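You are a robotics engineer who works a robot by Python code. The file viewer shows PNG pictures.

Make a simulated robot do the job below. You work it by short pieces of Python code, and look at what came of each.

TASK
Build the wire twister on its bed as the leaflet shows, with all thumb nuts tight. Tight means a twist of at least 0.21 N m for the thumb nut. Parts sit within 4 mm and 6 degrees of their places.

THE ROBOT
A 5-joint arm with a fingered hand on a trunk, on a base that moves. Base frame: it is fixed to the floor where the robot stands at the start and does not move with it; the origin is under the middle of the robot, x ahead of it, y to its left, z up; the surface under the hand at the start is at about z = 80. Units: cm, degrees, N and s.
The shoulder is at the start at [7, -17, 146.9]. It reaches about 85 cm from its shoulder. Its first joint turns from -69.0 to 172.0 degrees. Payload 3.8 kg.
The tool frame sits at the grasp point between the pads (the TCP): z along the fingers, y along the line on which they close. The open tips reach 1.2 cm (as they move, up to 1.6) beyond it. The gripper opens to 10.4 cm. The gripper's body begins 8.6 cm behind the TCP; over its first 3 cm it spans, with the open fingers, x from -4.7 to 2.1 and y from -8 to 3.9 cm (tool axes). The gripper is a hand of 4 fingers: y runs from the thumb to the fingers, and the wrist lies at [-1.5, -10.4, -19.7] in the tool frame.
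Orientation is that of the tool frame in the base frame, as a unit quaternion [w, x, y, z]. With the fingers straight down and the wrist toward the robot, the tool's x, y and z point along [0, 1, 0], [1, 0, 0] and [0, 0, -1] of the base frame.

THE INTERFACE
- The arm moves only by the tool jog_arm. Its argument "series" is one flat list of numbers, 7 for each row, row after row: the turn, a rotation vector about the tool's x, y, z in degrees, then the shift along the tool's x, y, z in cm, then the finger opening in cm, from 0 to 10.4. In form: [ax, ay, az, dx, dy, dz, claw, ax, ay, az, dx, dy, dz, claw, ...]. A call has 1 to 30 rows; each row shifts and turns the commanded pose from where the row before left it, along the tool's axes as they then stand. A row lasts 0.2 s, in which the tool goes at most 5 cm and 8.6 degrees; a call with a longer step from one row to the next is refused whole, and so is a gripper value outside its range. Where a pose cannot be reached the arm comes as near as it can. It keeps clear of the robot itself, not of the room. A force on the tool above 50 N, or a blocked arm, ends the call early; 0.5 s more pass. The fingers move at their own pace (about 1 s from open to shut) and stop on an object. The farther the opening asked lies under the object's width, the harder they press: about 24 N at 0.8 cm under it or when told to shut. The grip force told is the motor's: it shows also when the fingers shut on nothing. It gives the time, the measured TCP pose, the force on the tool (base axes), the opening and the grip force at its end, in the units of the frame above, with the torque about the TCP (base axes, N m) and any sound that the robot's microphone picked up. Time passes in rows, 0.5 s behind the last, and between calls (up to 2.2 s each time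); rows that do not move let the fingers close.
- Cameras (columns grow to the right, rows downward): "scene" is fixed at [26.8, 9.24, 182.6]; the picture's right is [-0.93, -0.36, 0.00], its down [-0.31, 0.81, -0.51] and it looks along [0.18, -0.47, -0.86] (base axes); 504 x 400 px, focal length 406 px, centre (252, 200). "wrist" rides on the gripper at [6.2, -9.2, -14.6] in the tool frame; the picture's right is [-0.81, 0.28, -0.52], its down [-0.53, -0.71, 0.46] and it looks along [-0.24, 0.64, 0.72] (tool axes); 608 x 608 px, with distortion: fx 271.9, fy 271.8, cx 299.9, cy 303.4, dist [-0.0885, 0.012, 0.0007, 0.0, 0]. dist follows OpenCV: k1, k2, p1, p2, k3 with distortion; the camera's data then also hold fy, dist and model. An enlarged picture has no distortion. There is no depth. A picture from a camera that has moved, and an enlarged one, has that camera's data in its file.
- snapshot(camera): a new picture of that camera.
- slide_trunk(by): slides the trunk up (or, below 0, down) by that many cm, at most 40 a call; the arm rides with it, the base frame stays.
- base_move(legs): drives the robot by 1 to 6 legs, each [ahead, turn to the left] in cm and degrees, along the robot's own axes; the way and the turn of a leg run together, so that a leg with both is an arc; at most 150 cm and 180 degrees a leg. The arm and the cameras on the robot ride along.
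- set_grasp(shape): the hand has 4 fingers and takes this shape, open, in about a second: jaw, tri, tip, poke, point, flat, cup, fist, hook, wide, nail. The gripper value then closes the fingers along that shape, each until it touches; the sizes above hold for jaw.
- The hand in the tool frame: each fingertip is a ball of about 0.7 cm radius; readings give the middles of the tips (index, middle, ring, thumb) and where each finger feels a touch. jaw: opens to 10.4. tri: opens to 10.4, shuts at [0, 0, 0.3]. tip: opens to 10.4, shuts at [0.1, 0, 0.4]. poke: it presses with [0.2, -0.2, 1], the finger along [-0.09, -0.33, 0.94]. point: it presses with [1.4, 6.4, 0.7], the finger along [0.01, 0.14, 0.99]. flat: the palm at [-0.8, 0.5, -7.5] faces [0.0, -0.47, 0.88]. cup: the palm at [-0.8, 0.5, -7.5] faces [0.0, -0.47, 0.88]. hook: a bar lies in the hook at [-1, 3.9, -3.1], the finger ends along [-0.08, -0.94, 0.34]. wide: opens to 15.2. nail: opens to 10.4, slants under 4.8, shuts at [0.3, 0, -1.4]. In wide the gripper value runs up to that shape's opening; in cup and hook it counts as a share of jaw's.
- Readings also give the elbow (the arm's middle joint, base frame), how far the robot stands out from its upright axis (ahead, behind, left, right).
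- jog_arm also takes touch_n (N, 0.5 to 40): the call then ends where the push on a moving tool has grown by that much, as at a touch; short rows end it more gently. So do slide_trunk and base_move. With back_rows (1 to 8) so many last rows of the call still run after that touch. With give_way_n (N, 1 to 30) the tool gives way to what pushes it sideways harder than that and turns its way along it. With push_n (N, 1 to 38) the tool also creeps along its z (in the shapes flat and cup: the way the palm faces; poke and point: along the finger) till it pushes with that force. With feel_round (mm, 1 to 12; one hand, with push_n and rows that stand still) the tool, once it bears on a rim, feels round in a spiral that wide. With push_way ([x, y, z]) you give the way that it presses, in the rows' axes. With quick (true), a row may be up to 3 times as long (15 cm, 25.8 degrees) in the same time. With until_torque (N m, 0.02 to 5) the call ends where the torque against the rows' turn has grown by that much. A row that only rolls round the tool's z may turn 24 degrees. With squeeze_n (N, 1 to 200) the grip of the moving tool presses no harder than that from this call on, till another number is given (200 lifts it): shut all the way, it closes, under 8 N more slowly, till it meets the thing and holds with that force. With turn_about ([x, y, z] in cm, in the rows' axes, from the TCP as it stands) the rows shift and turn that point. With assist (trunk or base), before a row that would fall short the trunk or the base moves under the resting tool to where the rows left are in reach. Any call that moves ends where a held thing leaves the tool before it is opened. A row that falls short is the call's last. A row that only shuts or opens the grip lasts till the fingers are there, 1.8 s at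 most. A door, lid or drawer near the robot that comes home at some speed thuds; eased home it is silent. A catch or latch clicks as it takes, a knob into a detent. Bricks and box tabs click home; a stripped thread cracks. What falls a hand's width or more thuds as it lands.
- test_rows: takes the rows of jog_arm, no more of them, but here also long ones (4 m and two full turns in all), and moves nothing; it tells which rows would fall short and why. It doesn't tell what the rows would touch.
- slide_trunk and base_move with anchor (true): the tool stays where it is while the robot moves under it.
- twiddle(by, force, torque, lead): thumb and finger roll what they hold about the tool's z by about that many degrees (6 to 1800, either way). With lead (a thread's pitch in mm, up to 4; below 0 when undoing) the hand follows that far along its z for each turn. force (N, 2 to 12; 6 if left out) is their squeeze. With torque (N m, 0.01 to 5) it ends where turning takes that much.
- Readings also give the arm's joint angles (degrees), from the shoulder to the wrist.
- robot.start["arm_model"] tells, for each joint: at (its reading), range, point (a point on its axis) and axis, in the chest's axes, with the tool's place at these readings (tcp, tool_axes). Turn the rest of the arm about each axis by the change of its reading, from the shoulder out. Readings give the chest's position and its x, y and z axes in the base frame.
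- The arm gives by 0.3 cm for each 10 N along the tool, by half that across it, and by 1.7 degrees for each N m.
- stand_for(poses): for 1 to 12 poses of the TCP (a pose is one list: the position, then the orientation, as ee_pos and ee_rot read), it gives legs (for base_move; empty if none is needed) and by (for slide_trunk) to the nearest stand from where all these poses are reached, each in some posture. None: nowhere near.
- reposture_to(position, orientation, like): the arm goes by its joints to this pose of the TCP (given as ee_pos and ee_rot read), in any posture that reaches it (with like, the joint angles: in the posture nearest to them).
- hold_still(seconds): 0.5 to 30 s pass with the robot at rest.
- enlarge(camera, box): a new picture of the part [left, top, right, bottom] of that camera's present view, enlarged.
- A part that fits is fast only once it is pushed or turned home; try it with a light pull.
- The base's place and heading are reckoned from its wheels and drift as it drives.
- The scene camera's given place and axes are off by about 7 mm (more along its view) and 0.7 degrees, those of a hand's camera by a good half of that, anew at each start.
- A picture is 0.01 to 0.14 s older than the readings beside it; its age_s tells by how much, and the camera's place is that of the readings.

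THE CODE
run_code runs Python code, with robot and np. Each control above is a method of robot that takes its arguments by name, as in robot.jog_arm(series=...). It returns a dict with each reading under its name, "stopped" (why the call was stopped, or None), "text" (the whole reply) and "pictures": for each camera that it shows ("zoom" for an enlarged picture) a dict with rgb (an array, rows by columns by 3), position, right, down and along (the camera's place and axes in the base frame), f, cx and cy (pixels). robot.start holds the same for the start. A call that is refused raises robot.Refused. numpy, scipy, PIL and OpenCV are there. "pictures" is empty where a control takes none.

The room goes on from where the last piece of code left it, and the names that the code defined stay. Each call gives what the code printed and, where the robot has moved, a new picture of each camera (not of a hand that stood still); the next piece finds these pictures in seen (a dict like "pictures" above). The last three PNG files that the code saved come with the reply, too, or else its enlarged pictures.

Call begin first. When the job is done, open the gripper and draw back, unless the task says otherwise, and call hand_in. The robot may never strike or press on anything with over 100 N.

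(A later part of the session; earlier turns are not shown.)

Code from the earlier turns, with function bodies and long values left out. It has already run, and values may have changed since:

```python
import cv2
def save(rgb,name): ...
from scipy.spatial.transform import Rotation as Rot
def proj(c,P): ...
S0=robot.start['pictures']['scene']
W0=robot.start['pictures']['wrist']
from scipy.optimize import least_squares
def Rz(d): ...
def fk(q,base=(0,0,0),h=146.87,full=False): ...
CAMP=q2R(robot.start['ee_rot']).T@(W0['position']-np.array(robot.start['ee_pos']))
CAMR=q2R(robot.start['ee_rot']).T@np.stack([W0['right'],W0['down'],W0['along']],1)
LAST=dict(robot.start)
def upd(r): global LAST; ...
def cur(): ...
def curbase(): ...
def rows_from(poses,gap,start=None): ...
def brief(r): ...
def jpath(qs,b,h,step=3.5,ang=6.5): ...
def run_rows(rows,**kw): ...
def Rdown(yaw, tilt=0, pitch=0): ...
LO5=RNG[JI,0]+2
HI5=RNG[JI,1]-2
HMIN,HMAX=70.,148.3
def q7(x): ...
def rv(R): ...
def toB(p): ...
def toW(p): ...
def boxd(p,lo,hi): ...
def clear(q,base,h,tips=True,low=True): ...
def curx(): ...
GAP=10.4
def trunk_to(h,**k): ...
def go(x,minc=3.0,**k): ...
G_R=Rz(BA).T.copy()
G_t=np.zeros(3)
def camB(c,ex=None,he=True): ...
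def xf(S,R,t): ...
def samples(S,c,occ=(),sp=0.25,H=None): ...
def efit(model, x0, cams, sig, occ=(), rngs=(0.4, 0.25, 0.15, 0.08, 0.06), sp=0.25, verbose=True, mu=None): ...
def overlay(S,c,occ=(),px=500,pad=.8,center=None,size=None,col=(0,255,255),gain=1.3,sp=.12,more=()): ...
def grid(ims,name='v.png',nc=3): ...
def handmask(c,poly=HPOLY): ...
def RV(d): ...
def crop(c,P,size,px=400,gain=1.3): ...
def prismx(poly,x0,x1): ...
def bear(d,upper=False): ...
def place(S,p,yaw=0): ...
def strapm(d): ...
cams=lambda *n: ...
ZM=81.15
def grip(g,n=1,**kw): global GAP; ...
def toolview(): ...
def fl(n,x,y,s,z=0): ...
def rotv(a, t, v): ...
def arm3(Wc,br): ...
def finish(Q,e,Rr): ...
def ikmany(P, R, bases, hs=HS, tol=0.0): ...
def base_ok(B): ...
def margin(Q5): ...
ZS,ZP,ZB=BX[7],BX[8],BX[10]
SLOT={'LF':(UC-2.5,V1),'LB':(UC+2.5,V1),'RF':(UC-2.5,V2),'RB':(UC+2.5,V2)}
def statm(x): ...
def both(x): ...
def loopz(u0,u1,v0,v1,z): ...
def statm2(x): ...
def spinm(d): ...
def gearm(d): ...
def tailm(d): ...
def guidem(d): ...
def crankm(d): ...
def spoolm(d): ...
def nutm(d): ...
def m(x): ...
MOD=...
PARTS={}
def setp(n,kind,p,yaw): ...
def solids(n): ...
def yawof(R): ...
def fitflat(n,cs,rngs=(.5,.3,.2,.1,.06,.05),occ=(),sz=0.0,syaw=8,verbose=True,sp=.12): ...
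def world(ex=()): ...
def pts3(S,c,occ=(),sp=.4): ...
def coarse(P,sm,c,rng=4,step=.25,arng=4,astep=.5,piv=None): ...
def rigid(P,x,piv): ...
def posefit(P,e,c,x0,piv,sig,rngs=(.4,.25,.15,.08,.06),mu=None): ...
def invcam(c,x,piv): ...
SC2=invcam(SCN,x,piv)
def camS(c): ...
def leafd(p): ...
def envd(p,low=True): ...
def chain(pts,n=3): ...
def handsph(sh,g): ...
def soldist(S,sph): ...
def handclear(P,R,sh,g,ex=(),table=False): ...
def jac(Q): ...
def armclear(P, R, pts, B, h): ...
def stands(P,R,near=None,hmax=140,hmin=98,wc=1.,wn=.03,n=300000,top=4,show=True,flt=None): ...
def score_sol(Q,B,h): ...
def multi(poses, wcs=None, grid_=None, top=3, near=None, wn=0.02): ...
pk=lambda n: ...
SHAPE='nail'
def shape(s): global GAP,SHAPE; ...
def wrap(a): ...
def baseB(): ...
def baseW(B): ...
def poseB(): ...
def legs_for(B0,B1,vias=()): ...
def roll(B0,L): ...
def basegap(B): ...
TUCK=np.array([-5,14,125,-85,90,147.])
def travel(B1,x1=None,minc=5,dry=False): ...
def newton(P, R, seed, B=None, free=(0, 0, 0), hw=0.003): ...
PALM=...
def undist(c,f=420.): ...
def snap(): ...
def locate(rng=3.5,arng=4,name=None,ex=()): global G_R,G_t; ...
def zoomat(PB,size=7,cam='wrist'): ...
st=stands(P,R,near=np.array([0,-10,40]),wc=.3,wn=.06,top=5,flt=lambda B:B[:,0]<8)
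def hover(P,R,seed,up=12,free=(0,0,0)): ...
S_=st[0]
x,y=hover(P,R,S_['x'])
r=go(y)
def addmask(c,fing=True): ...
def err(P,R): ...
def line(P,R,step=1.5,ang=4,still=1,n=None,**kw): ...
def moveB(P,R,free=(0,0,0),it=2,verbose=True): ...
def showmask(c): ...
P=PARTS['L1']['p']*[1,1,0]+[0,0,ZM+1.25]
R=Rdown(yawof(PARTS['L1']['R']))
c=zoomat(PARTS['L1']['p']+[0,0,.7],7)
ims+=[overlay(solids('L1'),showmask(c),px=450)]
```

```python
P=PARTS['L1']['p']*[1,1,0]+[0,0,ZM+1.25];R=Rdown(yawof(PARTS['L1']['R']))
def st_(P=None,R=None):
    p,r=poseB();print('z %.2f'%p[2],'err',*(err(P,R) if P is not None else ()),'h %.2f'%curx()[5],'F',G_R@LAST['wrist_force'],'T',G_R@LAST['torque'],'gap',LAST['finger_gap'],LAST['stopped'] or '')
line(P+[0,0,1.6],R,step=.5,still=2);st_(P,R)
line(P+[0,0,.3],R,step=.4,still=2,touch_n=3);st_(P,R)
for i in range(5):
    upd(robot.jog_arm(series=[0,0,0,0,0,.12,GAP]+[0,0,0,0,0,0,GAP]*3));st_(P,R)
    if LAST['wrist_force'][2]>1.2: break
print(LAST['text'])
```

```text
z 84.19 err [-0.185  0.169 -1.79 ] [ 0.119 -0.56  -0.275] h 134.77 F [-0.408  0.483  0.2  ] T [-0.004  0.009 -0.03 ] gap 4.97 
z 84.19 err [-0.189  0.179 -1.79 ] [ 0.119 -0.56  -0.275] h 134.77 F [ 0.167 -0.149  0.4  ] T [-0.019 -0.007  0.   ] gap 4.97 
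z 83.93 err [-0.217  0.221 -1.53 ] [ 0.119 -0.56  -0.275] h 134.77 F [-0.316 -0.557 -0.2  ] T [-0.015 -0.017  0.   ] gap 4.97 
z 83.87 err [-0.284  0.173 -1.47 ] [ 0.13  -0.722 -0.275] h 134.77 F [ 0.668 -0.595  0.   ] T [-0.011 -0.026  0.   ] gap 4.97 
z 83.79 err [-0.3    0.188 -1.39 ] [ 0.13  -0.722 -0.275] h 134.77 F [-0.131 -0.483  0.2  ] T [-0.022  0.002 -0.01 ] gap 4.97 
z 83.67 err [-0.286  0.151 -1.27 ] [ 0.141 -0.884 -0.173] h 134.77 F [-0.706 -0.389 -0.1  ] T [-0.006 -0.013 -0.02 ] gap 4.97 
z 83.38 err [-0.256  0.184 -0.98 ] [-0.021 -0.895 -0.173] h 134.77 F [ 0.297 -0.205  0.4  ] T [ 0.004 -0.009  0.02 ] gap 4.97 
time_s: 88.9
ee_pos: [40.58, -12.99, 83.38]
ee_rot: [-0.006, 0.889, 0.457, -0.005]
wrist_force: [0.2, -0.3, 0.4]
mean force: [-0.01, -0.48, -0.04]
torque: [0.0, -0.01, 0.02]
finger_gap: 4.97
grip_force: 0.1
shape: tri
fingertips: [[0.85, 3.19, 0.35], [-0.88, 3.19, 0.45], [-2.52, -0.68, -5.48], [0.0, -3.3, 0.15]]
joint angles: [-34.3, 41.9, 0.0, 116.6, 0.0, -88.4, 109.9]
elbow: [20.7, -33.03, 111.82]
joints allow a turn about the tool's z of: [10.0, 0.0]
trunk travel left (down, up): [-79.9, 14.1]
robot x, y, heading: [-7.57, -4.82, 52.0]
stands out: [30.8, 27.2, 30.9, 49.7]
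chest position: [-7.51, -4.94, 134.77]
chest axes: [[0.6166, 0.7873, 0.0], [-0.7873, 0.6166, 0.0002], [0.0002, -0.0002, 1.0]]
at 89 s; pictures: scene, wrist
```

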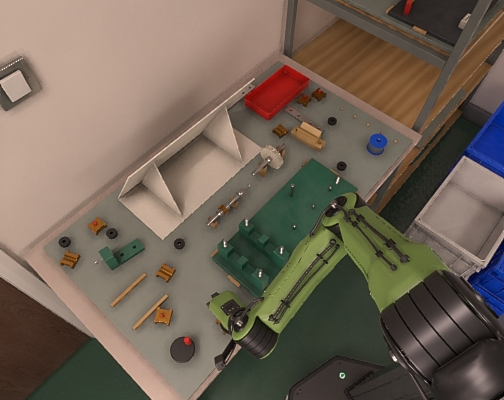

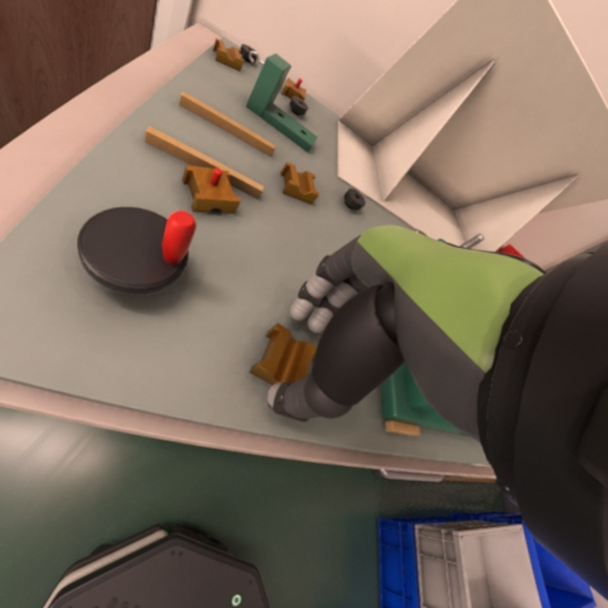

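```python
print(robot.test_rows(series=[0,0,0,0,0,0,GAP])['text'])
print(robot.test_rows(series=[0,0,0,0,0,-.4,GAP]*6)['text'])
z0=poseB()[0][2]
for by in (4,.1,.1,.1,-.1,-.1,-.1,-.3,.3,-.05,-.05):
    r=upd(robot.slide_trunk(by=by));z=poseB()[0][2];print(by,'dz %.2f'%(z-z0),'h',r['chest position'][2],'t',r['time_s'],poseB()[0]);z0=z
r=upd(robot.hold_still(seconds=1));print(poseB()[0],r['chest position'])
r=upd(robot.jog_arm(series=[0,0,0,0,0,-.4,GAP]*4,touch_n=3));print(r['text'][:600])
```

```text
every row is in reach
fingertips at the last pose, as now bent (base frame): [[43.6, -14.2, 83.1], [42.6, -15.5, 83.0], [38.6, -14.6, 88.9], [37.9, -11.0, 83.3]]
would fall short: row 6 (row 6: the arm can't take that pose from this posture; short by 0.6 cm and 1.0 degrees; no clear posture reaches the last pose from here; with assist the robot looks for a place from which the rows are in reach)
fingertips at the last pose, as now bent (base frame): [[43.7, -14.2, 85.5], [42.7, -15.5, 85.4], [38.6, -14.6, 91.3], [37.9, -11.0, 85.7]]
4 dz 3.96 h 138.71 t 90.0 [42.716  2.964 87.34 ]
0.1 dz 0.20 h 138.71 t 90.6 [42.671  3.021 87.54 ]
0.1 dz 0.05 h 138.93 t 91.4 [42.749  2.88  87.59 ]
0.1 dz 0.06 h 138.92 t 91.9 [42.654  2.929 87.65 ]
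-0.1 dz 0.00 h 138.92 t 92.4 [42.658  2.919 87.65 ]
-0.1 dz -0.12 h 138.92 t 92.9 [42.723  2.891 87.53 ]
-0.1 dz -0.07 h 138.92 t 93.5 [42.708  2.982 87.46 ]
-0.3 dz -0.29 h 138.31 t 94.2 [42.651  2.992 87.17 ]
0.3 dz 0.28 h 138.67 t 94.8 [42.725  2.968 87.45 ]
-0.05 dz -0.04 h 138.64 t 95.3 [42.73   2.981 87.41 ]
-0.05 dz -0.05 h 138.64 t 95.9 [42.721  2.977 87.36 ]
[42.721  2.977 87.36 ] [-7.6, -4.81, 138.64]
time_s: 98.5
ee_pos: [40.38, -12.92, 88.42]
ee_rot: [-0.001, 0.89, 0.457, -0.002]
wrist_force: [-0.9, -0.3, 0.8]
torque: [0.01, 0.01, -0.01]
finger_gap: 4.97
grip_force: 0.1
shape: tri
fingertips: [[0.85, 3.19, 0.35], [-0.88, 3.19, 0.45], [-2.52, -0.68, -5.48], [0.0, -3.3, 0.15]]
joint angles: [-35.0, 42.9, 0.0, 119.0, 0.0, -90.4, 110.9]
elbow: [21.21, -33.46, 116.74]
out of reach, approached as far as the arm can: row 4 (row 4: the arm can't take that pose from this posture; short by 0.6 cm and 1.0 degrees)
joints allow a turn about the tool's z of: [0.0, -10.0]
trunk travel left (down, up):
at 98 s; pictures: scene, wrist
```

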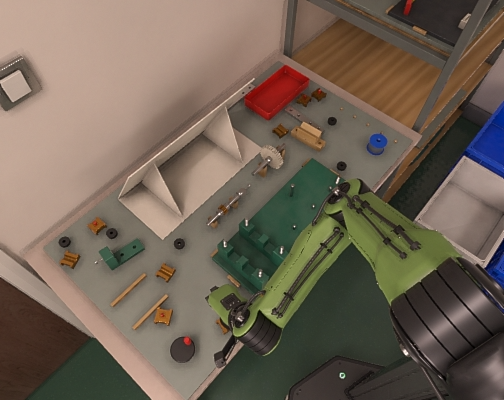

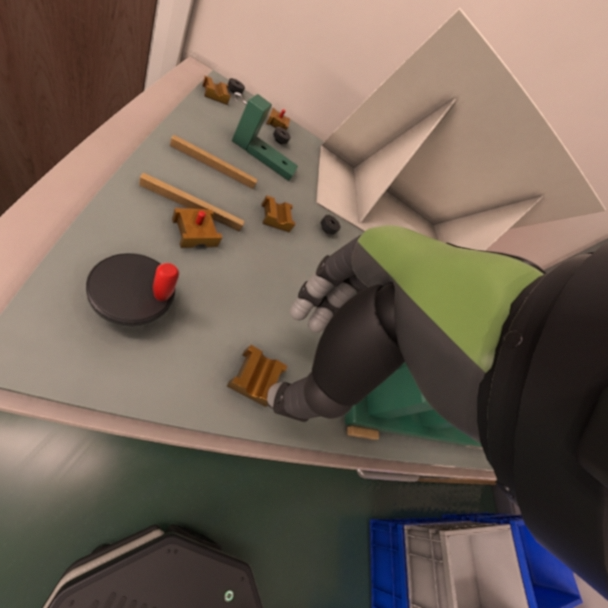

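```python
def fkB(x):
    p,r=fk(q7(x),curbase()[0],x[5]);return toB(p),G_R@r
def solve_rel(dp,dR,free=(0,0,0),hw=.01):
    x0=curx();p0,r0=fkB(x0);x,ep,er=newton(p0+dp,dR@r0,x0,free=free,hw=hw);return x0,x,ep,er
def jrows(x0,x,step=2.,ang=4.,still=1):
    b=(0,0,0);ps=jpath([q7(x0),q7(x)],b,100,step,ang);return rows_from(ps+[ps[-1]]*still,GAP,start=fk(q7(x0),b,100))
def slide(by,**k):
    return upd(robot.slide_trunk(by=float(by),**k))
def rel(dp,dR=np.eye(3),free=(0,0,0),hw=.01,step=2.,ang=4.,**kw):
    x0,x,ep,er=solve_rel(np.array(dp,float),dR,free,hw)
    if ep>.1 or (abs(er)>np.array(free)*3+1).any(): raise Exception('unreachable %s %s %s'%(x,ep,er))
    dh=x[5]-x0[5]
    if dh>.02: slide(dh)
    if abs(x-x0)[:5].max()>.03:
        r=run_rows(jrows(x0,x,step,ang),**kw)
        if r['stopped'] or 'out of reach' in r['text']: print('!!',r['stopped'],[l for l in r['text'].split('\n') if 'reach' in l])
        if r['stopped']: return er
    if dh<-.02: slide(dh)
    return er
def moveB(P,R,free=(0,0,0),it=2,verbose=True,tol=.09,**kw):
    for i in range(it):
        p,r=poseB();e1,e2=err(P,R)
        if i and np.linalg.norm(e1)<tol and np.linalg.norm(e2)<.45: break
        er=rel(P-p,R@r.T,free,**kw)
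        if i==0: R=R@RV(er)
        if LAST['stopped']: break
    if verbose: print('moveB x',curx().round(1),'err',*err(P,R),'F',LAST['wrist_force'])
    return R
def force(sec=.6):
    r=upd(robot.hold_still(seconds=sec));return G_R@np.array(r.get('mean force',r['wrist_force']),float)
def descend(dz,step=.15,fmax=1.5,f0=None,quiet=False):
    f0=force() if f0 is None else f0;done=0;log=[]
    while done<dz-1e-6:
        s=min(step,dz-done);slide(-s);done+=s;f=force(.5)-f0;log.append('%.2f:(%.1f %.1f %.1f)'%(poseB()[0][2],*f))
        if f[2]>fmax or np.linalg.norm(f[:2])>max(2*fmax,4): break
    if not quiet: print(' '.join(log))
    return done,f
P=PARTS['L1']['p']*[1,1,0]+[0,0,ZM+1.25];R=Rdown(yawof(PARTS['L1']['R']))
moveB(P+[0,0,2.5],R)
c=zoomat(PARTS['L1']['p']+[0,0,.7],7);fitflat('L1',[c],sz=.1)
P=PARTS['L1']['p']*[1,1,0]+[0,0,ZM+1.25];R=Rdown(yawof(PARTS['L1']['R']))
moveB(P+[0,0,2.5],R,it=1);slide(-2.0);descend(.9,.12,1.2);st_(P,R);print(LAST['text'][:420])
```

```text
moveB x [-35.   43.1 119.6 -90.9 111.7 134.7] err [-0.1    0.063  0.03 ] [-0.237 -0.097  0.339] F [-0.2, 0.7, -0.6]
L1 [ 42.594   3.281  81.28  -13.967] inl 0.92 n 248
moveB x [-34.7  43.1 119.4 -90.8 111.  134.7] err [ 0.08  -0.055 -0.05 ] [-0.162 -0.011 -0.215] F [0.0, -0.7, 0.8]
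82.70:(-0.2 -0.4 0.7) 82.53:(0.4 -0.4 0.1) 82.45:(-0.2 -0.2 -0.0) 82.44:(0.3 0.1 1.4)
z 82.44 err [ 0.097 -0.123 -0.04 ] [-0.334  0.14  -0.317] h 132.22 F [ 0.037 -0.093  1.5  ] T [ 0.004 -0.063  0.   ] gap 4.98 
time_s: 108.5
ee_pos: [40.54, -12.53, 82.44]
ee_rot: [-0.001, 0.889, 0.459, 0.003]
wrist_force: [0.0, -0.1, 1.5]
mean force: [0.41, 0.28, 1.45]
torque: [-0.02, -0.06, 0.0]
finger_gap: 4.98
grip_force: 0.0
shape: tri
fingertips: [[0.73, 3.23, 0.38], [-0.88, 3.19, 0.45], [-2.52, -0.68, -5.48], [-0.04, -3.25, 0.3]]
touch: [[1.36, 3.41, 1.21], -, -, -]
joint angles: [-34.7, 43.2, 0.0, 119.5, 0.0, -90.9, 111.1]
elbow: [21
at 109 s; pictures: scene, wrist, 226_zoom.png
```

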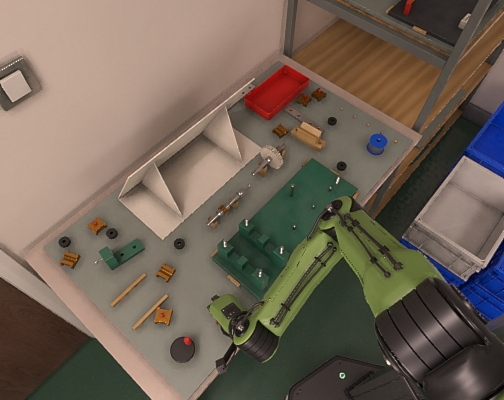

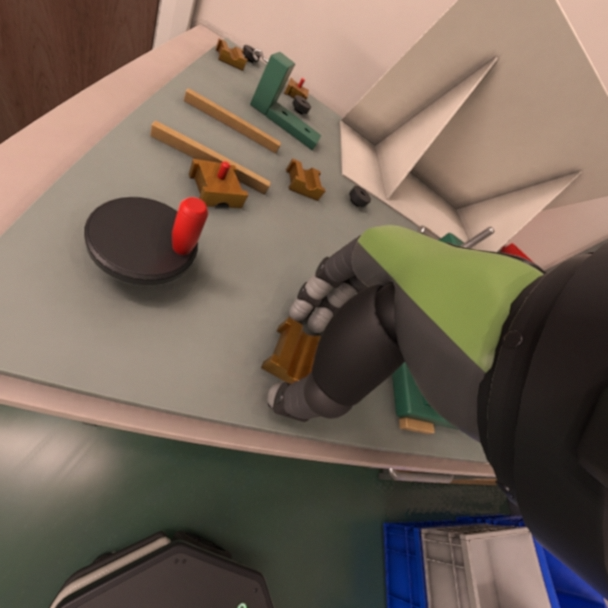

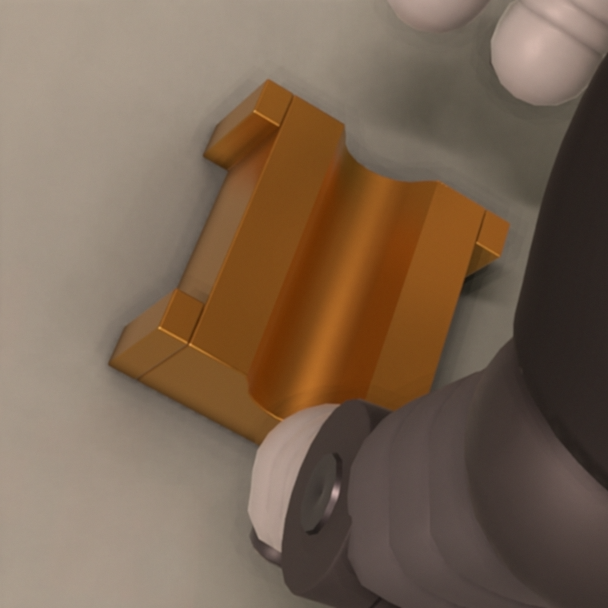

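```python
def tips(): return [l for l in LAST['text'].split('\n') if l.startswith(('fingertips','touch','sound','heard'))]
slide(.13);f0=force()
r=grip(0.,1,squeeze_n=12);r=grip(0.,3);print(r['finger_gap'],r['grip_force'],tips(),force()-f0)
slide(.5);slide(1.0);f=force(2);print(f-f0,LAST['finger_gap'],tips(),LAST['torque'])
HELD={}
def inhand(n,cs,sig=(.3,.3,.15,6,6,6),rngs=(.4,.25,.15,.08,.05),occ=(),verbose=True):
    # pose of held part in the tool frame
    P,R=poseB();p0,R0=HELD[n];M=MOD[PARTS[n]['k']]
    def m(x): return xf(M,R@RV(x[3:])@R0,P+R@(p0+x[:3]))
    x=efit(m,np.zeros(6),cs,sig,occ=occ,rngs=rngs,sp=.1,verbose=False);HELD[n]=(p0+x[:3],RV(x[3:])@R0)
    if verbose: print('inhand',HELD[n][0],'d',x,'sd',efit.sd,'inl %.2f n %d'%(efit.inl,efit.n))
    return m(x)
def heldsolids(n):
    P,R=poseB();return xf(MOD[PARTS[n]['k']],R@HELD[n][1],P+R@HELD[n][0])
def heldpose(n):
    P,R=poseB();return P+R@HELD[n][0],R@HELD[n][1]
Pn,Rn=poseB();HELD['L1']=(np.array([0,0,1.33]),Rn.T@PARTS['L1']['R']);PARTS['L1']['on']=False
c=zoomat(Pn,7);S=inhand('L1',[c]);grid([overlay(S,c,px=550),crop(c,Pn,7,550)])
```

```text
3.27 11.8 ['fingertips: [[0.84, 2.23, 0.37], [-0.91, 2.18, 0.25], [-2.51, -0.6, -6.39], [0.0, -2.48, 0.23]]', 'touch: [[0.84, 1.67, 0.41], [-0.87, 1.77, 0.24], -, [0.03, -2.01, 0.24]]'] [ 0.251  0.315 -0.11 ]
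[ 0.126 -0.154  0.36 ] 0.04 ['fingertips: [[0.96, 0.27, 0.42], [-0.8, 0.2, 0.33], [-2.47, -0.4, -6.61], [0.12, -0.32, 0.15]]'] [0.01, -0.02, 0.02]
inhand [-0.121  0.045  1.313] d [-0.121  0.045 -0.017  0.465  0.757  3.2  ] sd [0.121 0.093 0.143 2.411 3.304 2.085] inl 0.09 n 121
at 117 s; pictures: scene, wrist, v.png
```

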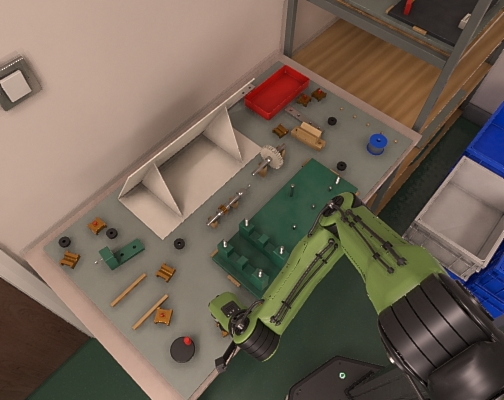

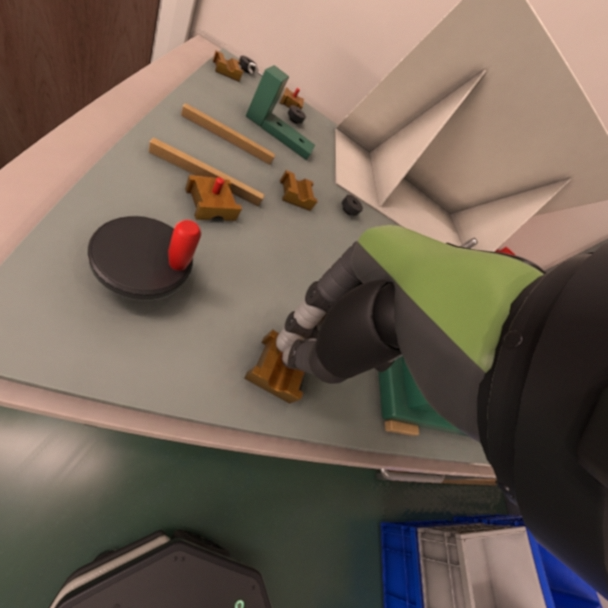

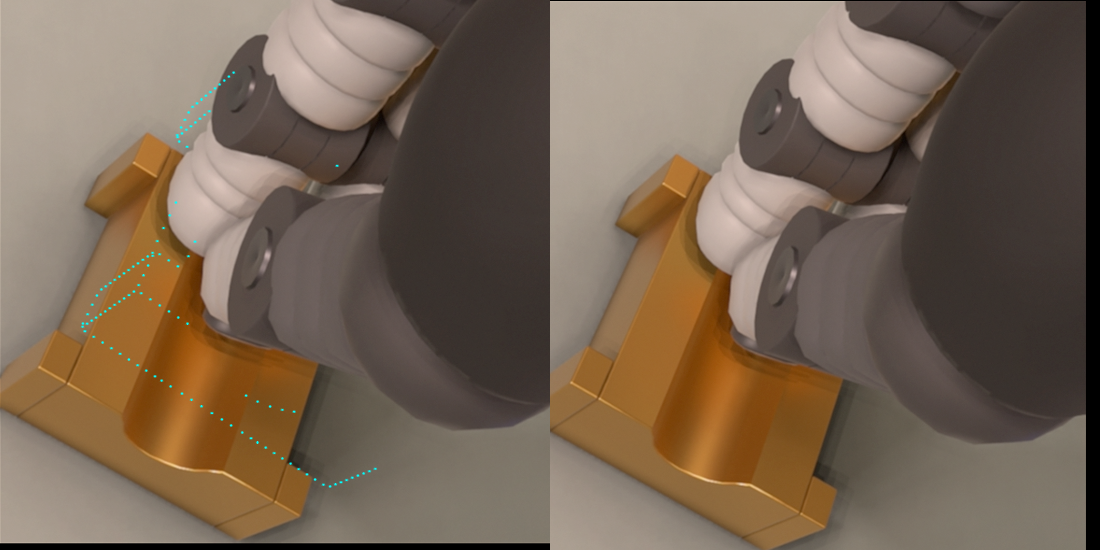

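```python
PARTS['L1']['on']=True;grip(5.0,4);slide(1.0)
c=zoomat(PARTS['L1']['p']+[0,0,.7],7);fitflat('L1',[c],sz=.1);save(overlay(solids('L1'),c,px=300),'v.png')
P=PARTS['L1']['p']*[1,1,0]+[0,0,82.45];R=Rdown(yawof(PARTS['L1']['R']),0,-2)
print('thumb z, index z',(R@[0,-2.5,.3])[2],(R@[0,2.5,.3])[2])
if (R@[0,-2.5,.3])[2]>(R@[0,2.5,.3])[2]: R=Rdown(yawof(PARTS['L1']['R']),0,2)
moveB(P+[0,0,2.3],R);slide(-1.9);descend(.8,.1,1.0);print(tips())
f0=force();r=grip(0.,1,squeeze_n=6);r=grip(0.,3);print(r['finger_gap'],r['grip_force'],tips(),force()-f0)
for i in range(6):
    slide(.1);f=force();print('%.2f'%poseB()[0][2],LAST['finger_gap'],LAST['grip_force'],f,tips())
```

```text
L1 [ 42.534   3.574  81.264 -14.733] inl 0.51 n 251
thumb z, index z -0.38706598986198115 -0.2125685063494763
moveB x [-34.1  44.9 123.7 -97.3 112.1 132. ] err [-0.167 -0.019  0.04 ] [0.254 0.142 0.201] F [0.2, 0.1, 0.1]
82.71:(0.1 0.1 0.0) 82.64:(0.0 -0.2 0.4) 82.56:(0.8 -0.2 2.5)
['fingertips: [[0.9, 3.17, 0.43], [-0.88, 3.23, 0.35], [-2.51, -0.64, -5.6], [0.06, -3.19, 0.27]]', 'touch: [-, -, -, [0.41, -3.61, 1.25]]']
2.96 6.5 ['fingertips: [[0.89, 1.83, 0.41], [-0.81, 1.9, 0.4], [-2.57, -0.52, -6.39], [0.06, -2.73, 0.21]]', 'touch: [[0.91, 1.35, 0.41], [-0.82, 1.35, 0.45], -, [0.1, -2.52, 0.64]]'] [-2.7   1.4  -1.35]
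82.60 2.91 6.3 [ 0.218  0.453 -1.36 ] ['fingertips: [[0.89, 1.83, 0.41], [-0.81, 1.9, 0.4], [-2.44, -0.5, -6.59], [0.0, -2.7, 0.35]]', 'touch: [[0.88, 1.4, 0.42], [-0.86, 1.44, 0.38], -, [0.02, -2.21, 0.34]]']
82.64 2.94 6.3 [ 0.128  0.245 -1.4  ] ['fingertips: [[0.92, 1.94, 0.37], [-0.88, 1.88, 0.45], [-2.52, -0.37, -6.63], [0.0, -2.7, 0.35]]', 'touch: [[0.96, 1.46, 0.38], [-0.94, 1.36, 0.34], -, [-0.14, -2.15, 0.36]]']
82.70 2.94 6.1 [-0.386  0.051 -1.26 ] ['fingertips: [[0.92, 1.94, 0.37], [-0.88, 1.88, 0.45], [-2.52, -0.37, -6.63], [-0.1, -2.72, 0.27]]', 'touch: [[0.89, 1.41, 0.4], [-0.93, 1.37, 0.38], -, [-0.11, -2.21, 0.2]]']
82.86 2.97 5.9 [ 0.303 -0.03  -1.   ] ['fingertips: [[0.91, 1.85, 0.37], [-0.96, 2.05, 0.41], [-2.52, -0.37, -6.63], [-0.16, -2.68, 0.3]]', 'touch: [[0.96, 1.43, 0.42], [-0.91, 1.5, 0.4], -, [-0.12, -2.2, 0.27]]']
83.03 2.87 6.7 [ 0.043  0.028 -1.59 ] ['fingertips: [[0.91, 1.85, 0.37], [-0.82, 1.91, 0.44], [-2.52, -0.37, -6.63], [-0.14, -2.75, 0.29]]', 'touch: [[0.9, 1.43, 0.45], [-0.93, 1.38, 0.4], -, [-0.11, -2.19, 0.32]]']
82.94 2.87 5.8 [-0.236 -0.299 -1.38 ] ['fingertips: [[0.91, 1.85, 0.37], [-0.82, 1.91, 0.44], [-2.52, -0.37, -6.63], [-0.14, -2.75, 0.29]]', 'touch: [[0.84, 1.41, 0.47], [-0.93, 1.3, 0.45], -, [-0.13, -2.16, 0.4]]']
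at 139 s; pictures: scene, wrist, v.png
```

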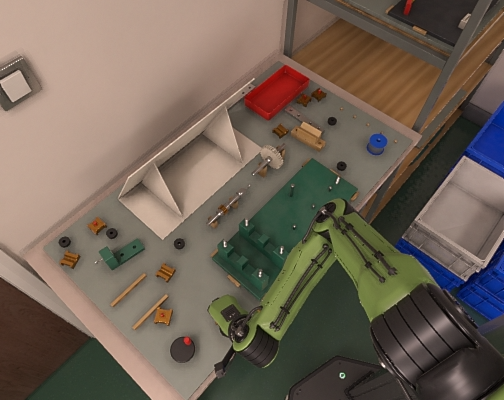

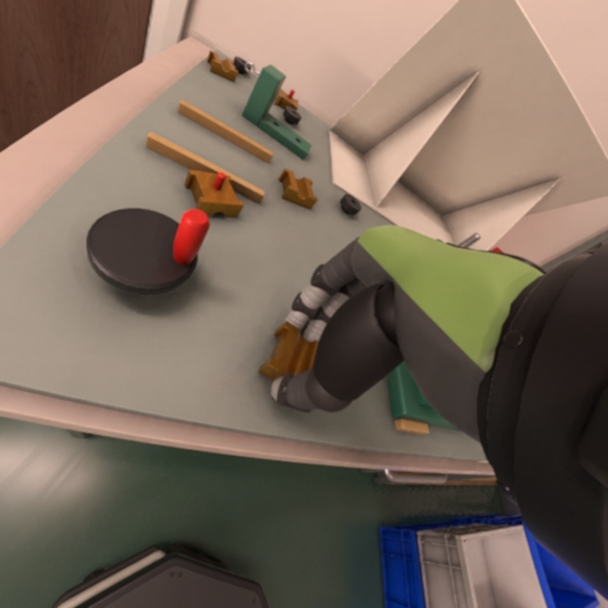

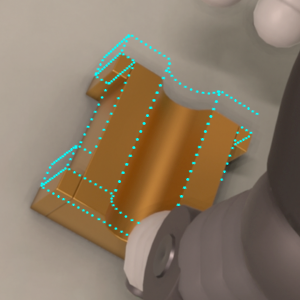

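```python
def pre(S,c,rng=.8,arng=6,piv=None,occ=()):
    P,e,sm=pts3(S,c,occ,sp=.1);x,piv,s1,s2=coarse(P,sm,c,rng,.08,arng,2. if arng else 1,piv=piv);return x,piv,s1
_fitflat=fitflat
def fitflat(n,cs,rng=.8,arng=6,sz=.1,**k):
    a=PARTS[n]
    if rng:
        x,piv,s1=pre(solids(n),cs[0],rng,arng,a['p']);a['p']=a['p']+x[:3];a['R']=Rz(x[5])@a['R']
    return _fitflat(n,cs,rngs=(.2,.12,.08,.05,.05),sz=sz,**k)
slide(.6);print(force(3),LAST['finger_gap'],tips())
Pn,Rn=poseB();HELD['L1']=(np.array([0,-.4,1.25]),Rn.T@PARTS['L1']['R']);PARTS['L1']['on']=False
c=zoomat(Pn+[0,0,-.5],7);S=inhand('L1',[c]);print(np.degrees(rv(heldpose('L1')[1])));grid([overlay(S,c,px=550),crop(c,Pn,7,550)])
```

```text
[-0.052  0.13  -1.29 ] 2.87 ['fingertips: [[0.91, 1.85, 0.37], [-0.82, 1.91, 0.44], [-2.52, -0.37, -6.63], [-0.14, -2.75, 0.29]]', 'touch: [[0.88, 1.42, 0.45], [-0.9, 1.33, 0.39], -, [-0.06, -2.23, 0.37]]']
inhand [-0.139 -0.435  1.199] d [-0.139 -0.035 -0.051  1.024  2.463  0.345] sd [0.038 0.077 0.12  0.978 0.958 0.495] inl 0.78 n 148
[  2.595   0.693 -14.973]
at 143 s; pictures: scene, wrist, v.png
```

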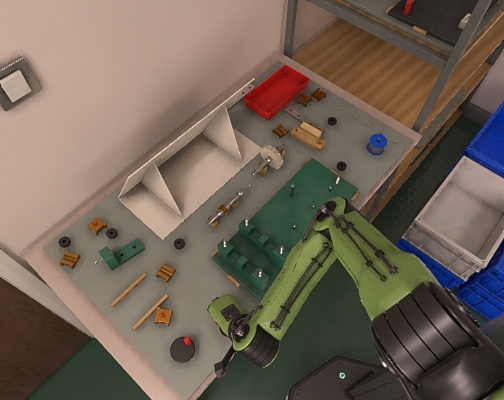

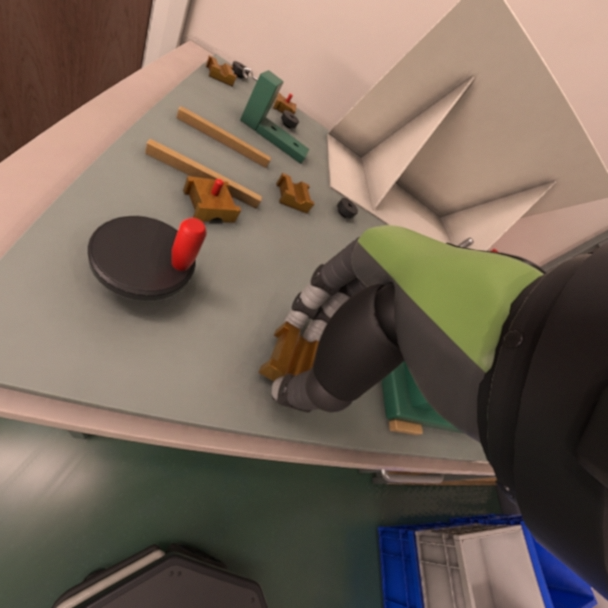

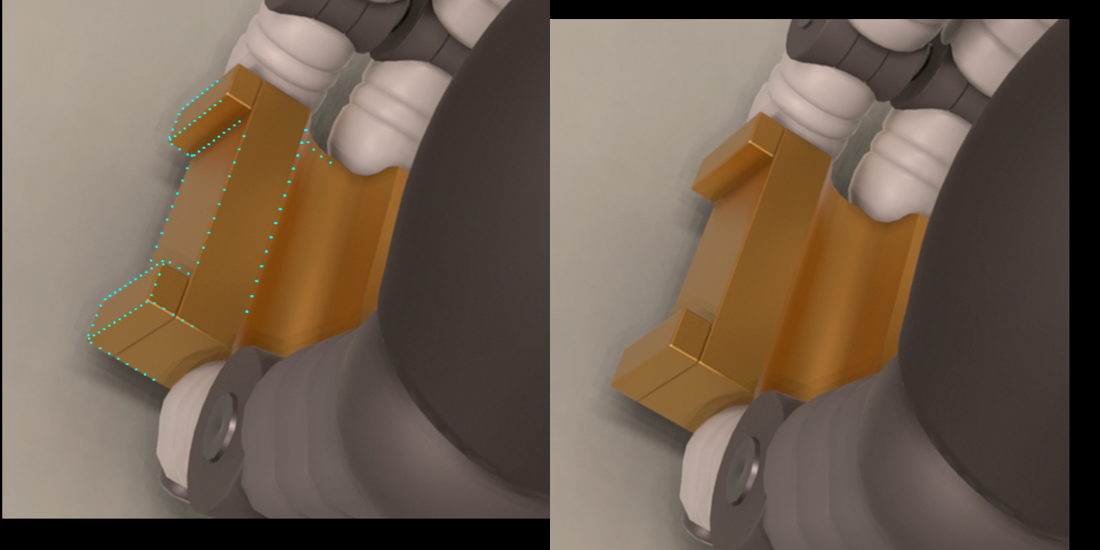

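```python
def addmask(c,fing=True):
    handmask(c,PALM);zm=np.where(c['mask'],1.,999.).astype('f4');P,R=poseB();sh='tri' if SHAPE in('tri','jaw') else 'tip'
    g=LAST['finger_gap'];ft=np.array(LAST['fingertips']);s=handsph(sh,g)[:-3];y=g/2+.7
    s[:7,1]+=np.linspace(1,.5,7)*(ft[3,1]+y+.1);s[10:17,1]+=np.linspace(1,.5,7)*(ft[0,1]-y)
    if sh=='tri': s[20:27,1]+=np.linspace(1,.5,7)*(ft[1,1]-y)
    yt=ft[3,1];s=np.vstack([s,chain([(.1,yt-.8,-1.9,.88),(.3,yt-2.3+.27*g,-5.2,1.1),(.3,yt*.3-2.7,-7,1.55),(.2,-3,-8.6,1.65)],4)])
    s=np.vstack([s,(s[1:]+s[:-1])[np.linalg.norm(s[1:,:3]-s[:-1,:3],axis=1)<1.8]/2]);Q=s[:,:3]@R.T+P;D=(Q-c['position'])@c['along'];pp=proj(c,Q)
    for i in np.argsort(-D):
        tmp=np.zeros(zm.shape,np.uint8);cv2.circle(tmp,(int(pp[i,0]),int(pp[i,1])),int((s[i,3]*1.06+.04)*c['f']/D[i]),1,-1);zm=np.where(tmp>0,np.minimum(zm,D[i]-.1),zm)
    c['zm']=zm;c['mask']=zm<900;return c
_samples=samples
def samples(S,c,occ=(),sp=0.25,H=None):
    if c.get('zm') is None: return _samples(S,c,occ,sp,H)
    sm=_samples(S,dict(c,mask=None),occ,sp,H);p=sm['p'].astype(int);k=c['zm'][p[:,1],p[:,0]]>c['f']/sm['ppc']
    return {a:b[k] for a,b in sm.items()}
c=addmask(c);S=inhand('L1',[c]);print(np.degrees(rv(heldpose('L1')[1])));im0=overlay(S,showmask(c),px=450)
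def held_ok():
    print('gap',LAST['finger_gap'],tips()[1:]);assert any(t.startswith('touch') for t in tips()),'lost it'
def toolfor(n,p,Rp):
    R=Rp@HELD[n][1].T;return np.array(p,float)-R@HELD[n][0],R
slide(3);held_ok()
BS=np.array([-2.5,-34.5,60.]);XS=np.array([-45,124,107,4,101,117.])
travel(BS,XS);held_ok()
Pt,Rt=toolfor('L1',[*SLOT['LB'],ZS],Rz(90));print(Pt,Rt)
x,y=hover(Pt,Rt,XS,up=14);r=go(y);held_ok()
c=locate();grid([im0,overlay(world(),c,center=[48,-14,86],size=25,px=450,sp=.4)])
```

```text
inhand [-0.137 -0.456  1.149] d [ 0.002 -0.021 -0.05   0.307 -0.579 -0.213] sd [0.031 0.059 0.079 0.79  0.785 0.394] inl 0.85 n 230
[  2.049   1.078 -14.799]
gap 2.87 ['touch: [[0.91, 1.33, 0.4], [-0.97, 1.41, 0.5], -, [-0.13, -2.2, 0.33]]']
legs [[0.0, 21.4], [-27.3, 0.0], [0.0, -35.1]] carry 0 (6.1, 'head') gap 18.5
base [ -2.818 -34.878  59.855] 
gap 3.04 ['touch: [[0.91, 1.41, 0.37], [-0.9, 1.3, 0.19], -, [-0.13, -2.19, 0.4]]']
[50.904 -9.093 87.228] [[-0.999 -0.001  0.037]
 [ 0.002  0.998  0.066]
 [-0.037  0.066 -0.997]]
ik [-41.2 121.8 109.6   1.3  98.8 115.6] err 0.0 [ 0. -0.  0.]
gap 2.76 ['touch: [[0.91, 1.41, 0.36], [-0.89, 1.38, 0.36], -, [-0.11, -2.19, 0.44]]']
locate d [-0.149 -0.636 -0.003 -0.108 -0.001  0.034] score 0.59/0.37 inl 0.37 n 1369 base [ -2.712 -34.166  59.857]
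at 158 s; pictures: scene, wrist, v.png
```

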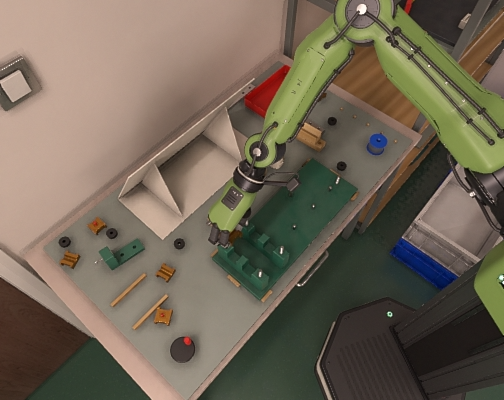

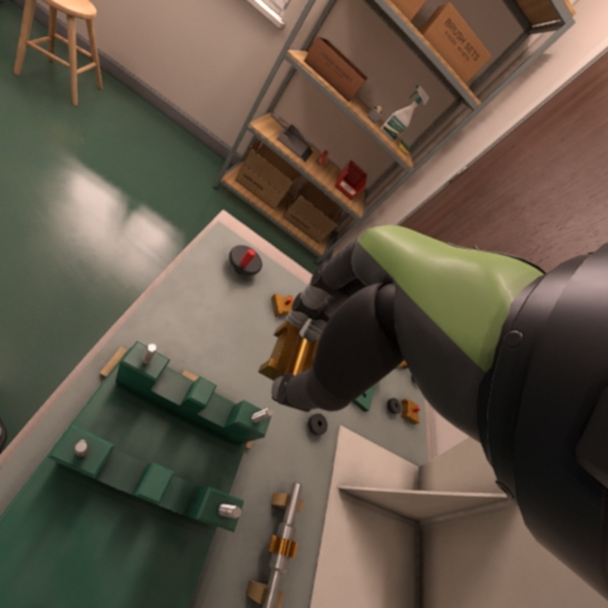

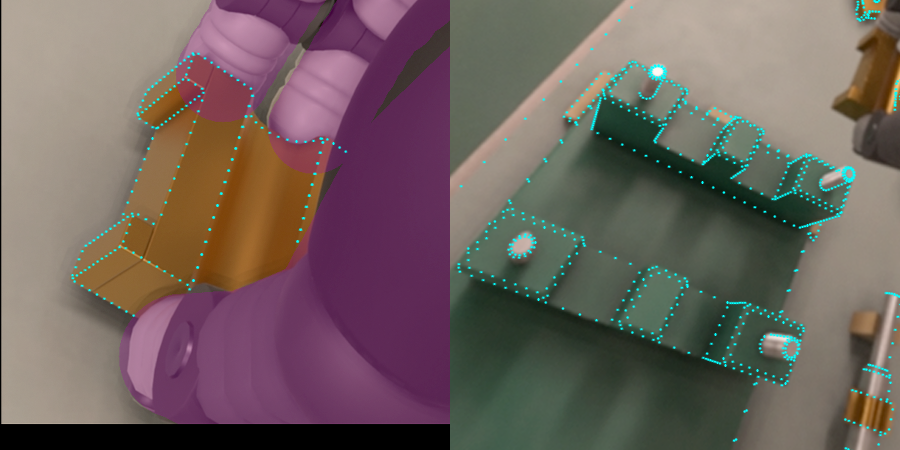

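```python
def measure(n,size=13,scene=True,name='v.png',sig=(.15,.15,.1,2,2,2),off=(0,0,-1.),ssize=12,px=520,cen=None,prefit=0,extra=()):
    global LASTC
    P,R=poseB();pp,Rp=heldpose(n);cen=pp+off if cen is None else np.array(cen,float);c=zoomat(cen,size);Wd=world()
    Pe,e,sm=pts3(Wd,c,occ=heldsolids(n),sp=.15);x,inl=posefit(Pe,e,c,np.zeros(6),cen,[.2,.2,.07,.12,.12,.2],rngs=(.3,.2,.12,.08,.05,.05));c2=invcam(c,x,cen)
    Rx_=RV(x[3:]).T;P=Rx_@(P-cen-x[:3])+cen;R=Rx_@R;cs=[c2]
    if scene:
        s=zoomat(cen,ssize,'scene');hs_=handsph('tri' if SHAPE=='tri' else 'tip',LAST['finger_gap']);Q=hs_[:,:3]@R.T+P;zm=np.full(s['rgb'].shape[:2],999,'f4');D=(Q-s['position'])@s['along'];q=proj(s,Q)
        for i in np.argsort(-D): cv2.circle(zm,(int(q[i,0]),int(q[i,1])),int((hs_[i,3]*1.15+.1)*s['f']/D[i]),float(D[i]),-1)
        s['zm']=zm;Pe,e,sm=pts3(Wd,s,occ=heldsolids(n),sp=.2);xs_,_=posefit(Pe,e,s,np.zeros(6),cen,[.04,.04,.04,.01,.01,.02],rngs=(.15,.1,.08));cs.append(invcam(s,xs_,cen))
    p0,R0=HELD[n];M=MOD[PARTS[n]['k']];m=lambda y:xf(M,R@RV(y[3:])@R0,P+R@(p0+y[:3]));y0=np.zeros(6)
    if prefit:
        xx,piv,_=pre(m(y0),c2,prefit,0);y0[:3]=R.T@xx[:3]
    near=[s_ for s_ in Wd if not isinstance(s_,tuple) and boxd(cen,s_.min(0),s_.max(0))<9]
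    y=efit(m,y0,cs,sig,occ=near,rngs=(.25,.15,.1,.06,.05),sp=.1,verbose=False);HELD[n]=(p0+y[:3],RV(y[3:])@R0)
    pp,Rp=P+R@HELD[n][0],R@HELD[n][1];print('cam',x.round(2),'inl %.2f'%inl,'| inhand d',y.round(2),'inl %.2f n %d'%(efit.inl,efit.n))
    if name: grid([overlay(m(y),cc,occ=near,center=cen,size=min(size,ssize)*.85,px=px,col=(255,0,255),sp=.2,more=[(Wd,m(y),(0,255,255))]) for cc in cs],name)
    LASTC=cs;return pp,Rp,P,R
def offs(M_,p,Rp,sym=None):
    pp,Rq,P,R=M_;dp=np.array(p,float)-pp;d=np.degrees(rv(Rp@Rq.T))
    if sym is not None:
        a=Rq[:,sym];b=Rp[:,sym];cr=np.cross(a,b);d=np.degrees(cr)
    print('   part at',pp,'need dp',dp,'drot',d);return dp,d
def correct(M_,p,Rp,sym=None,rot=1.,free=(0,0,0),**kw):
    pp,Rq,P,R=M_;dp,d=offs(M_,p,Rp,sym);dR=RV(d*rot);return rel(dp+(dR-np.eye(3))@(P-pp),dR,free=free,**kw)
tgt=np.array([*SLOT['LB'],ZP+1.0]);RT=Rz(90)
Pt,Rt=toolfor('L1',tgt+[0,0,2],RT);moveB(Pt,Rt,it=1);slide(-2)
M_=measure('L1');offs(M_,tgt,RT)
```

```text
moveB x [-41.7 120.6 109.8   0.8  97.5 122.5] err [ 0.028 -0.213  0.058] [-0.107 -0.046  0.066] F [0.0, -1.3, -1.2]
cam [-0.11 -0.05  0.16 -0.   -0.1  -0.  ] inl 0.82 | inhand d [-0.01 -0.05  0.13 -1.94 -0.73  0.13] inl 0.70 n 441
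   part at [51.292 -9.202 89.91 ] need dp [-0.208 -0.27   0.258] drot [-2.054  0.574  0.174]
at 161 s; pictures: scene, wrist, v.png
```

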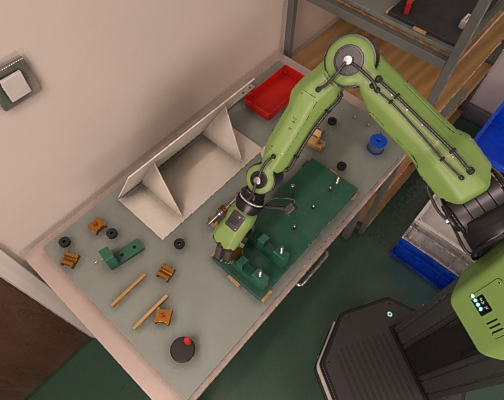

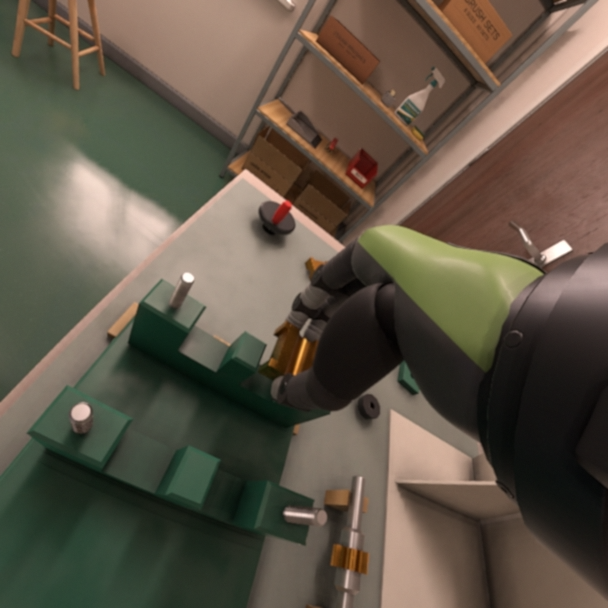

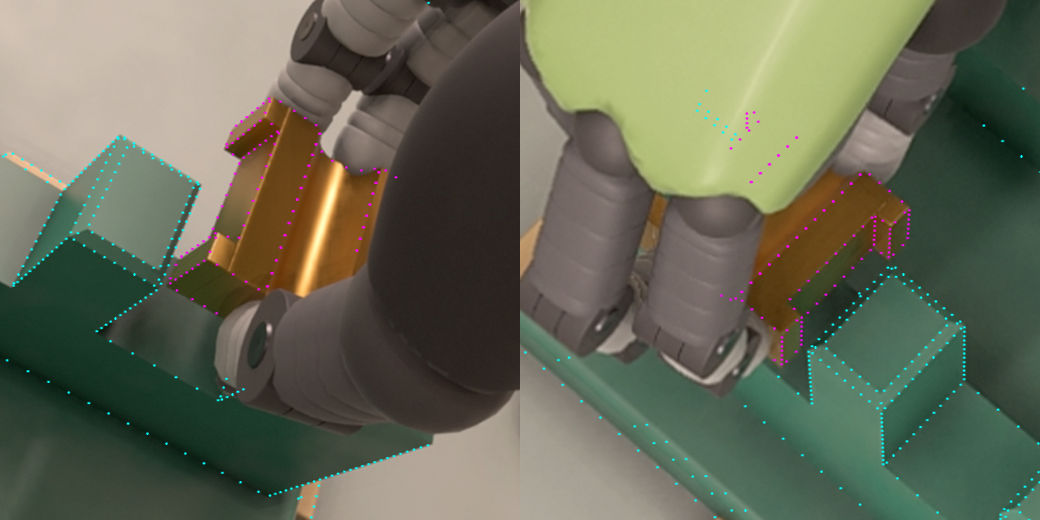

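```python
tgt=np.array([*SLOT['LB'],ZP+.6])
def align(n,tgt,RT,sym=None,tol=.07,atol=.9,it=4,free=(0,0,0),**k):
    for i in range(it):
        M_=measure(n,**k);dp,d=offs(M_,tgt,RT,sym) if False else (tgt-M_[0],None)
        d=np.degrees(rv(RT@M_[1].T)) if sym is None else np.degrees(np.cross(M_[1][:,sym],RT[:,sym]))
        if (np.linalg.norm(dp[:2])<tol and np.linalg.norm(d)<atol) or i==it-1:
            offs(M_,tgt,RT,sym);return M_
        correct(M_,tgt,RT,sym,rot=1. if np.linalg.norm(d)>atol*.7 else 0.,free=free)
correct(M_,tgt,RT);M_=align('L1',tgt,RT)
```

```text
part at [51.292 -9.202 89.91 ] need dp [-0.208 -0.27  -0.142] drot [-2.054  0.574  0.174]
cam [ 0.03 -0.15 -0.06 -0.09 -0.02  0.02] inl 0.81 | inhand d [-0.07 -0.12  0.18 -0.26 -0.14  0.16] inl 0.74 n 434
   part at [51.011 -9.455 89.793] need dp [ 0.073 -0.018 -0.026] drot [-0.309  0.266 -0.104]
cam [ 0.04  0.09 -0.01 -0.04 -0.08  0.06] inl 0.86 | inhand d [-0.06  0.31  0.03  0.03  0.14  0.02] inl 0.73 n 437
   part at [51.089 -9.5   89.759] need dp [-0.005  0.027  0.009] drot [-0.123  0.093 -0.063]
at 163 s; pictures: scene, wrist, v.png
```

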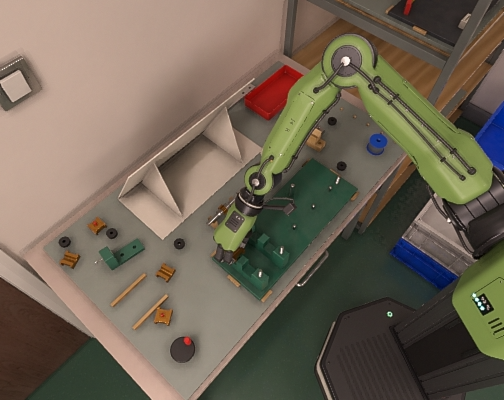

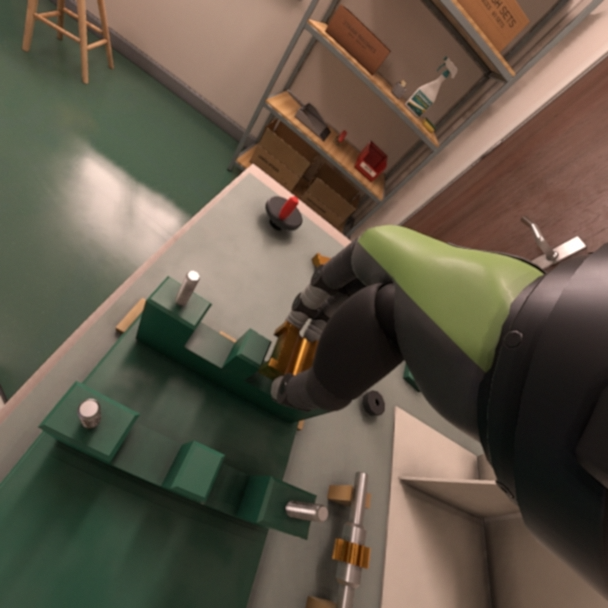

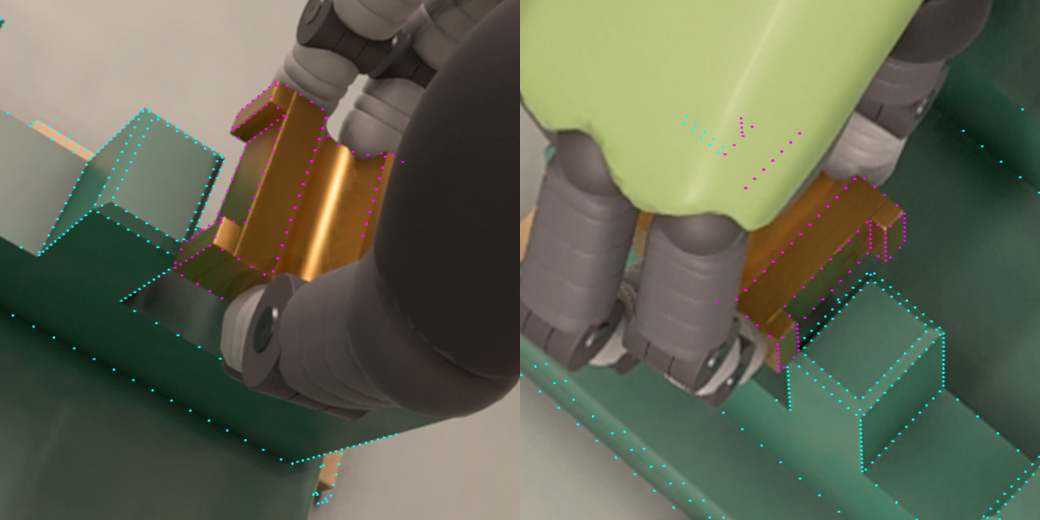

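```python
f0=force(1.5);print(f0,tips());d,f=descend(3.9,.2,2.0,f0);print(d,tips())
M_=measure('L1',sig=(.2,.2,.2,3,3,3));offs(M_,[*SLOT['LB'],ZS],RT)
```

```text
[ 0.189 -0.151 -1.24 ] ['fingertips: [[0.91, 1.85, 0.37], [-0.91, 1.88, 0.45], [-2.52, -0.37, -6.63], [-0.08, -2.72, 0.33]]', 'touch: [[0.91, 1.34, 0.42], [-0.86, 1.49, 0.4], -, [-0.1, -2.22, 0.41]]']
90.91:(-0.4 -0.0 0.1) 90.72:(-0.1 0.4 0.3) 90.67:(-0.2 0.2 -0.1) 90.47:(-0.4 -0.2 -0.0) 90.18:(-0.0 0.8 0.2) 90.09:(-0.6 0.1 0.2) 89.80:(-0.1 0.2 -0.2) 89.63:(-0.5 0.1 0.2) 89.34:(0.1 0.2 -0.1) 89.17:(0.0 0.2 -0.0) 89.03:(-0.4 -0.4 0.2) 88.93:(-0.2 0.4 -0.2) 88.54:(-0.4 0.1 -0.1) 88.45:(-0.5 1.4 0.2) 88.15:(-0.0 0.3 -0.1) 88.11:(-0.2 0.4 -0.3) 87.91:(-0.2 0.7 0.2) 87.62:(-0.4 0.7 0.2) 87.52:(-0.1 0.0 2.9)
3.800000000000001 ['fingertips: [[0.82, 1.88, 0.4], [-0.78, 1.92, 0.44], [-2.52, -0.37, -6.63], [0.03, -2.71, 0.36]]', 'touch: [[0.76, 1.42, 0.39], [-0.87, 1.39, 0.27], -, [0.03, -2.2, 0.36]]']
cam [ 0.05  0.07  0.08 -0.05 -0.01  0.02] inl 0.91 | inhand d [ 0.01  0.04 -0.17 -0.5   0.49 -0.31] inl 0.71 n 268
   part at [51.053 -9.467 86.135] need dp [ 0.031 -0.006 -0.077] drot [-0.53  -0.193 -0.299]
at 187 s; pictures: scene, wrist, v.png
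```

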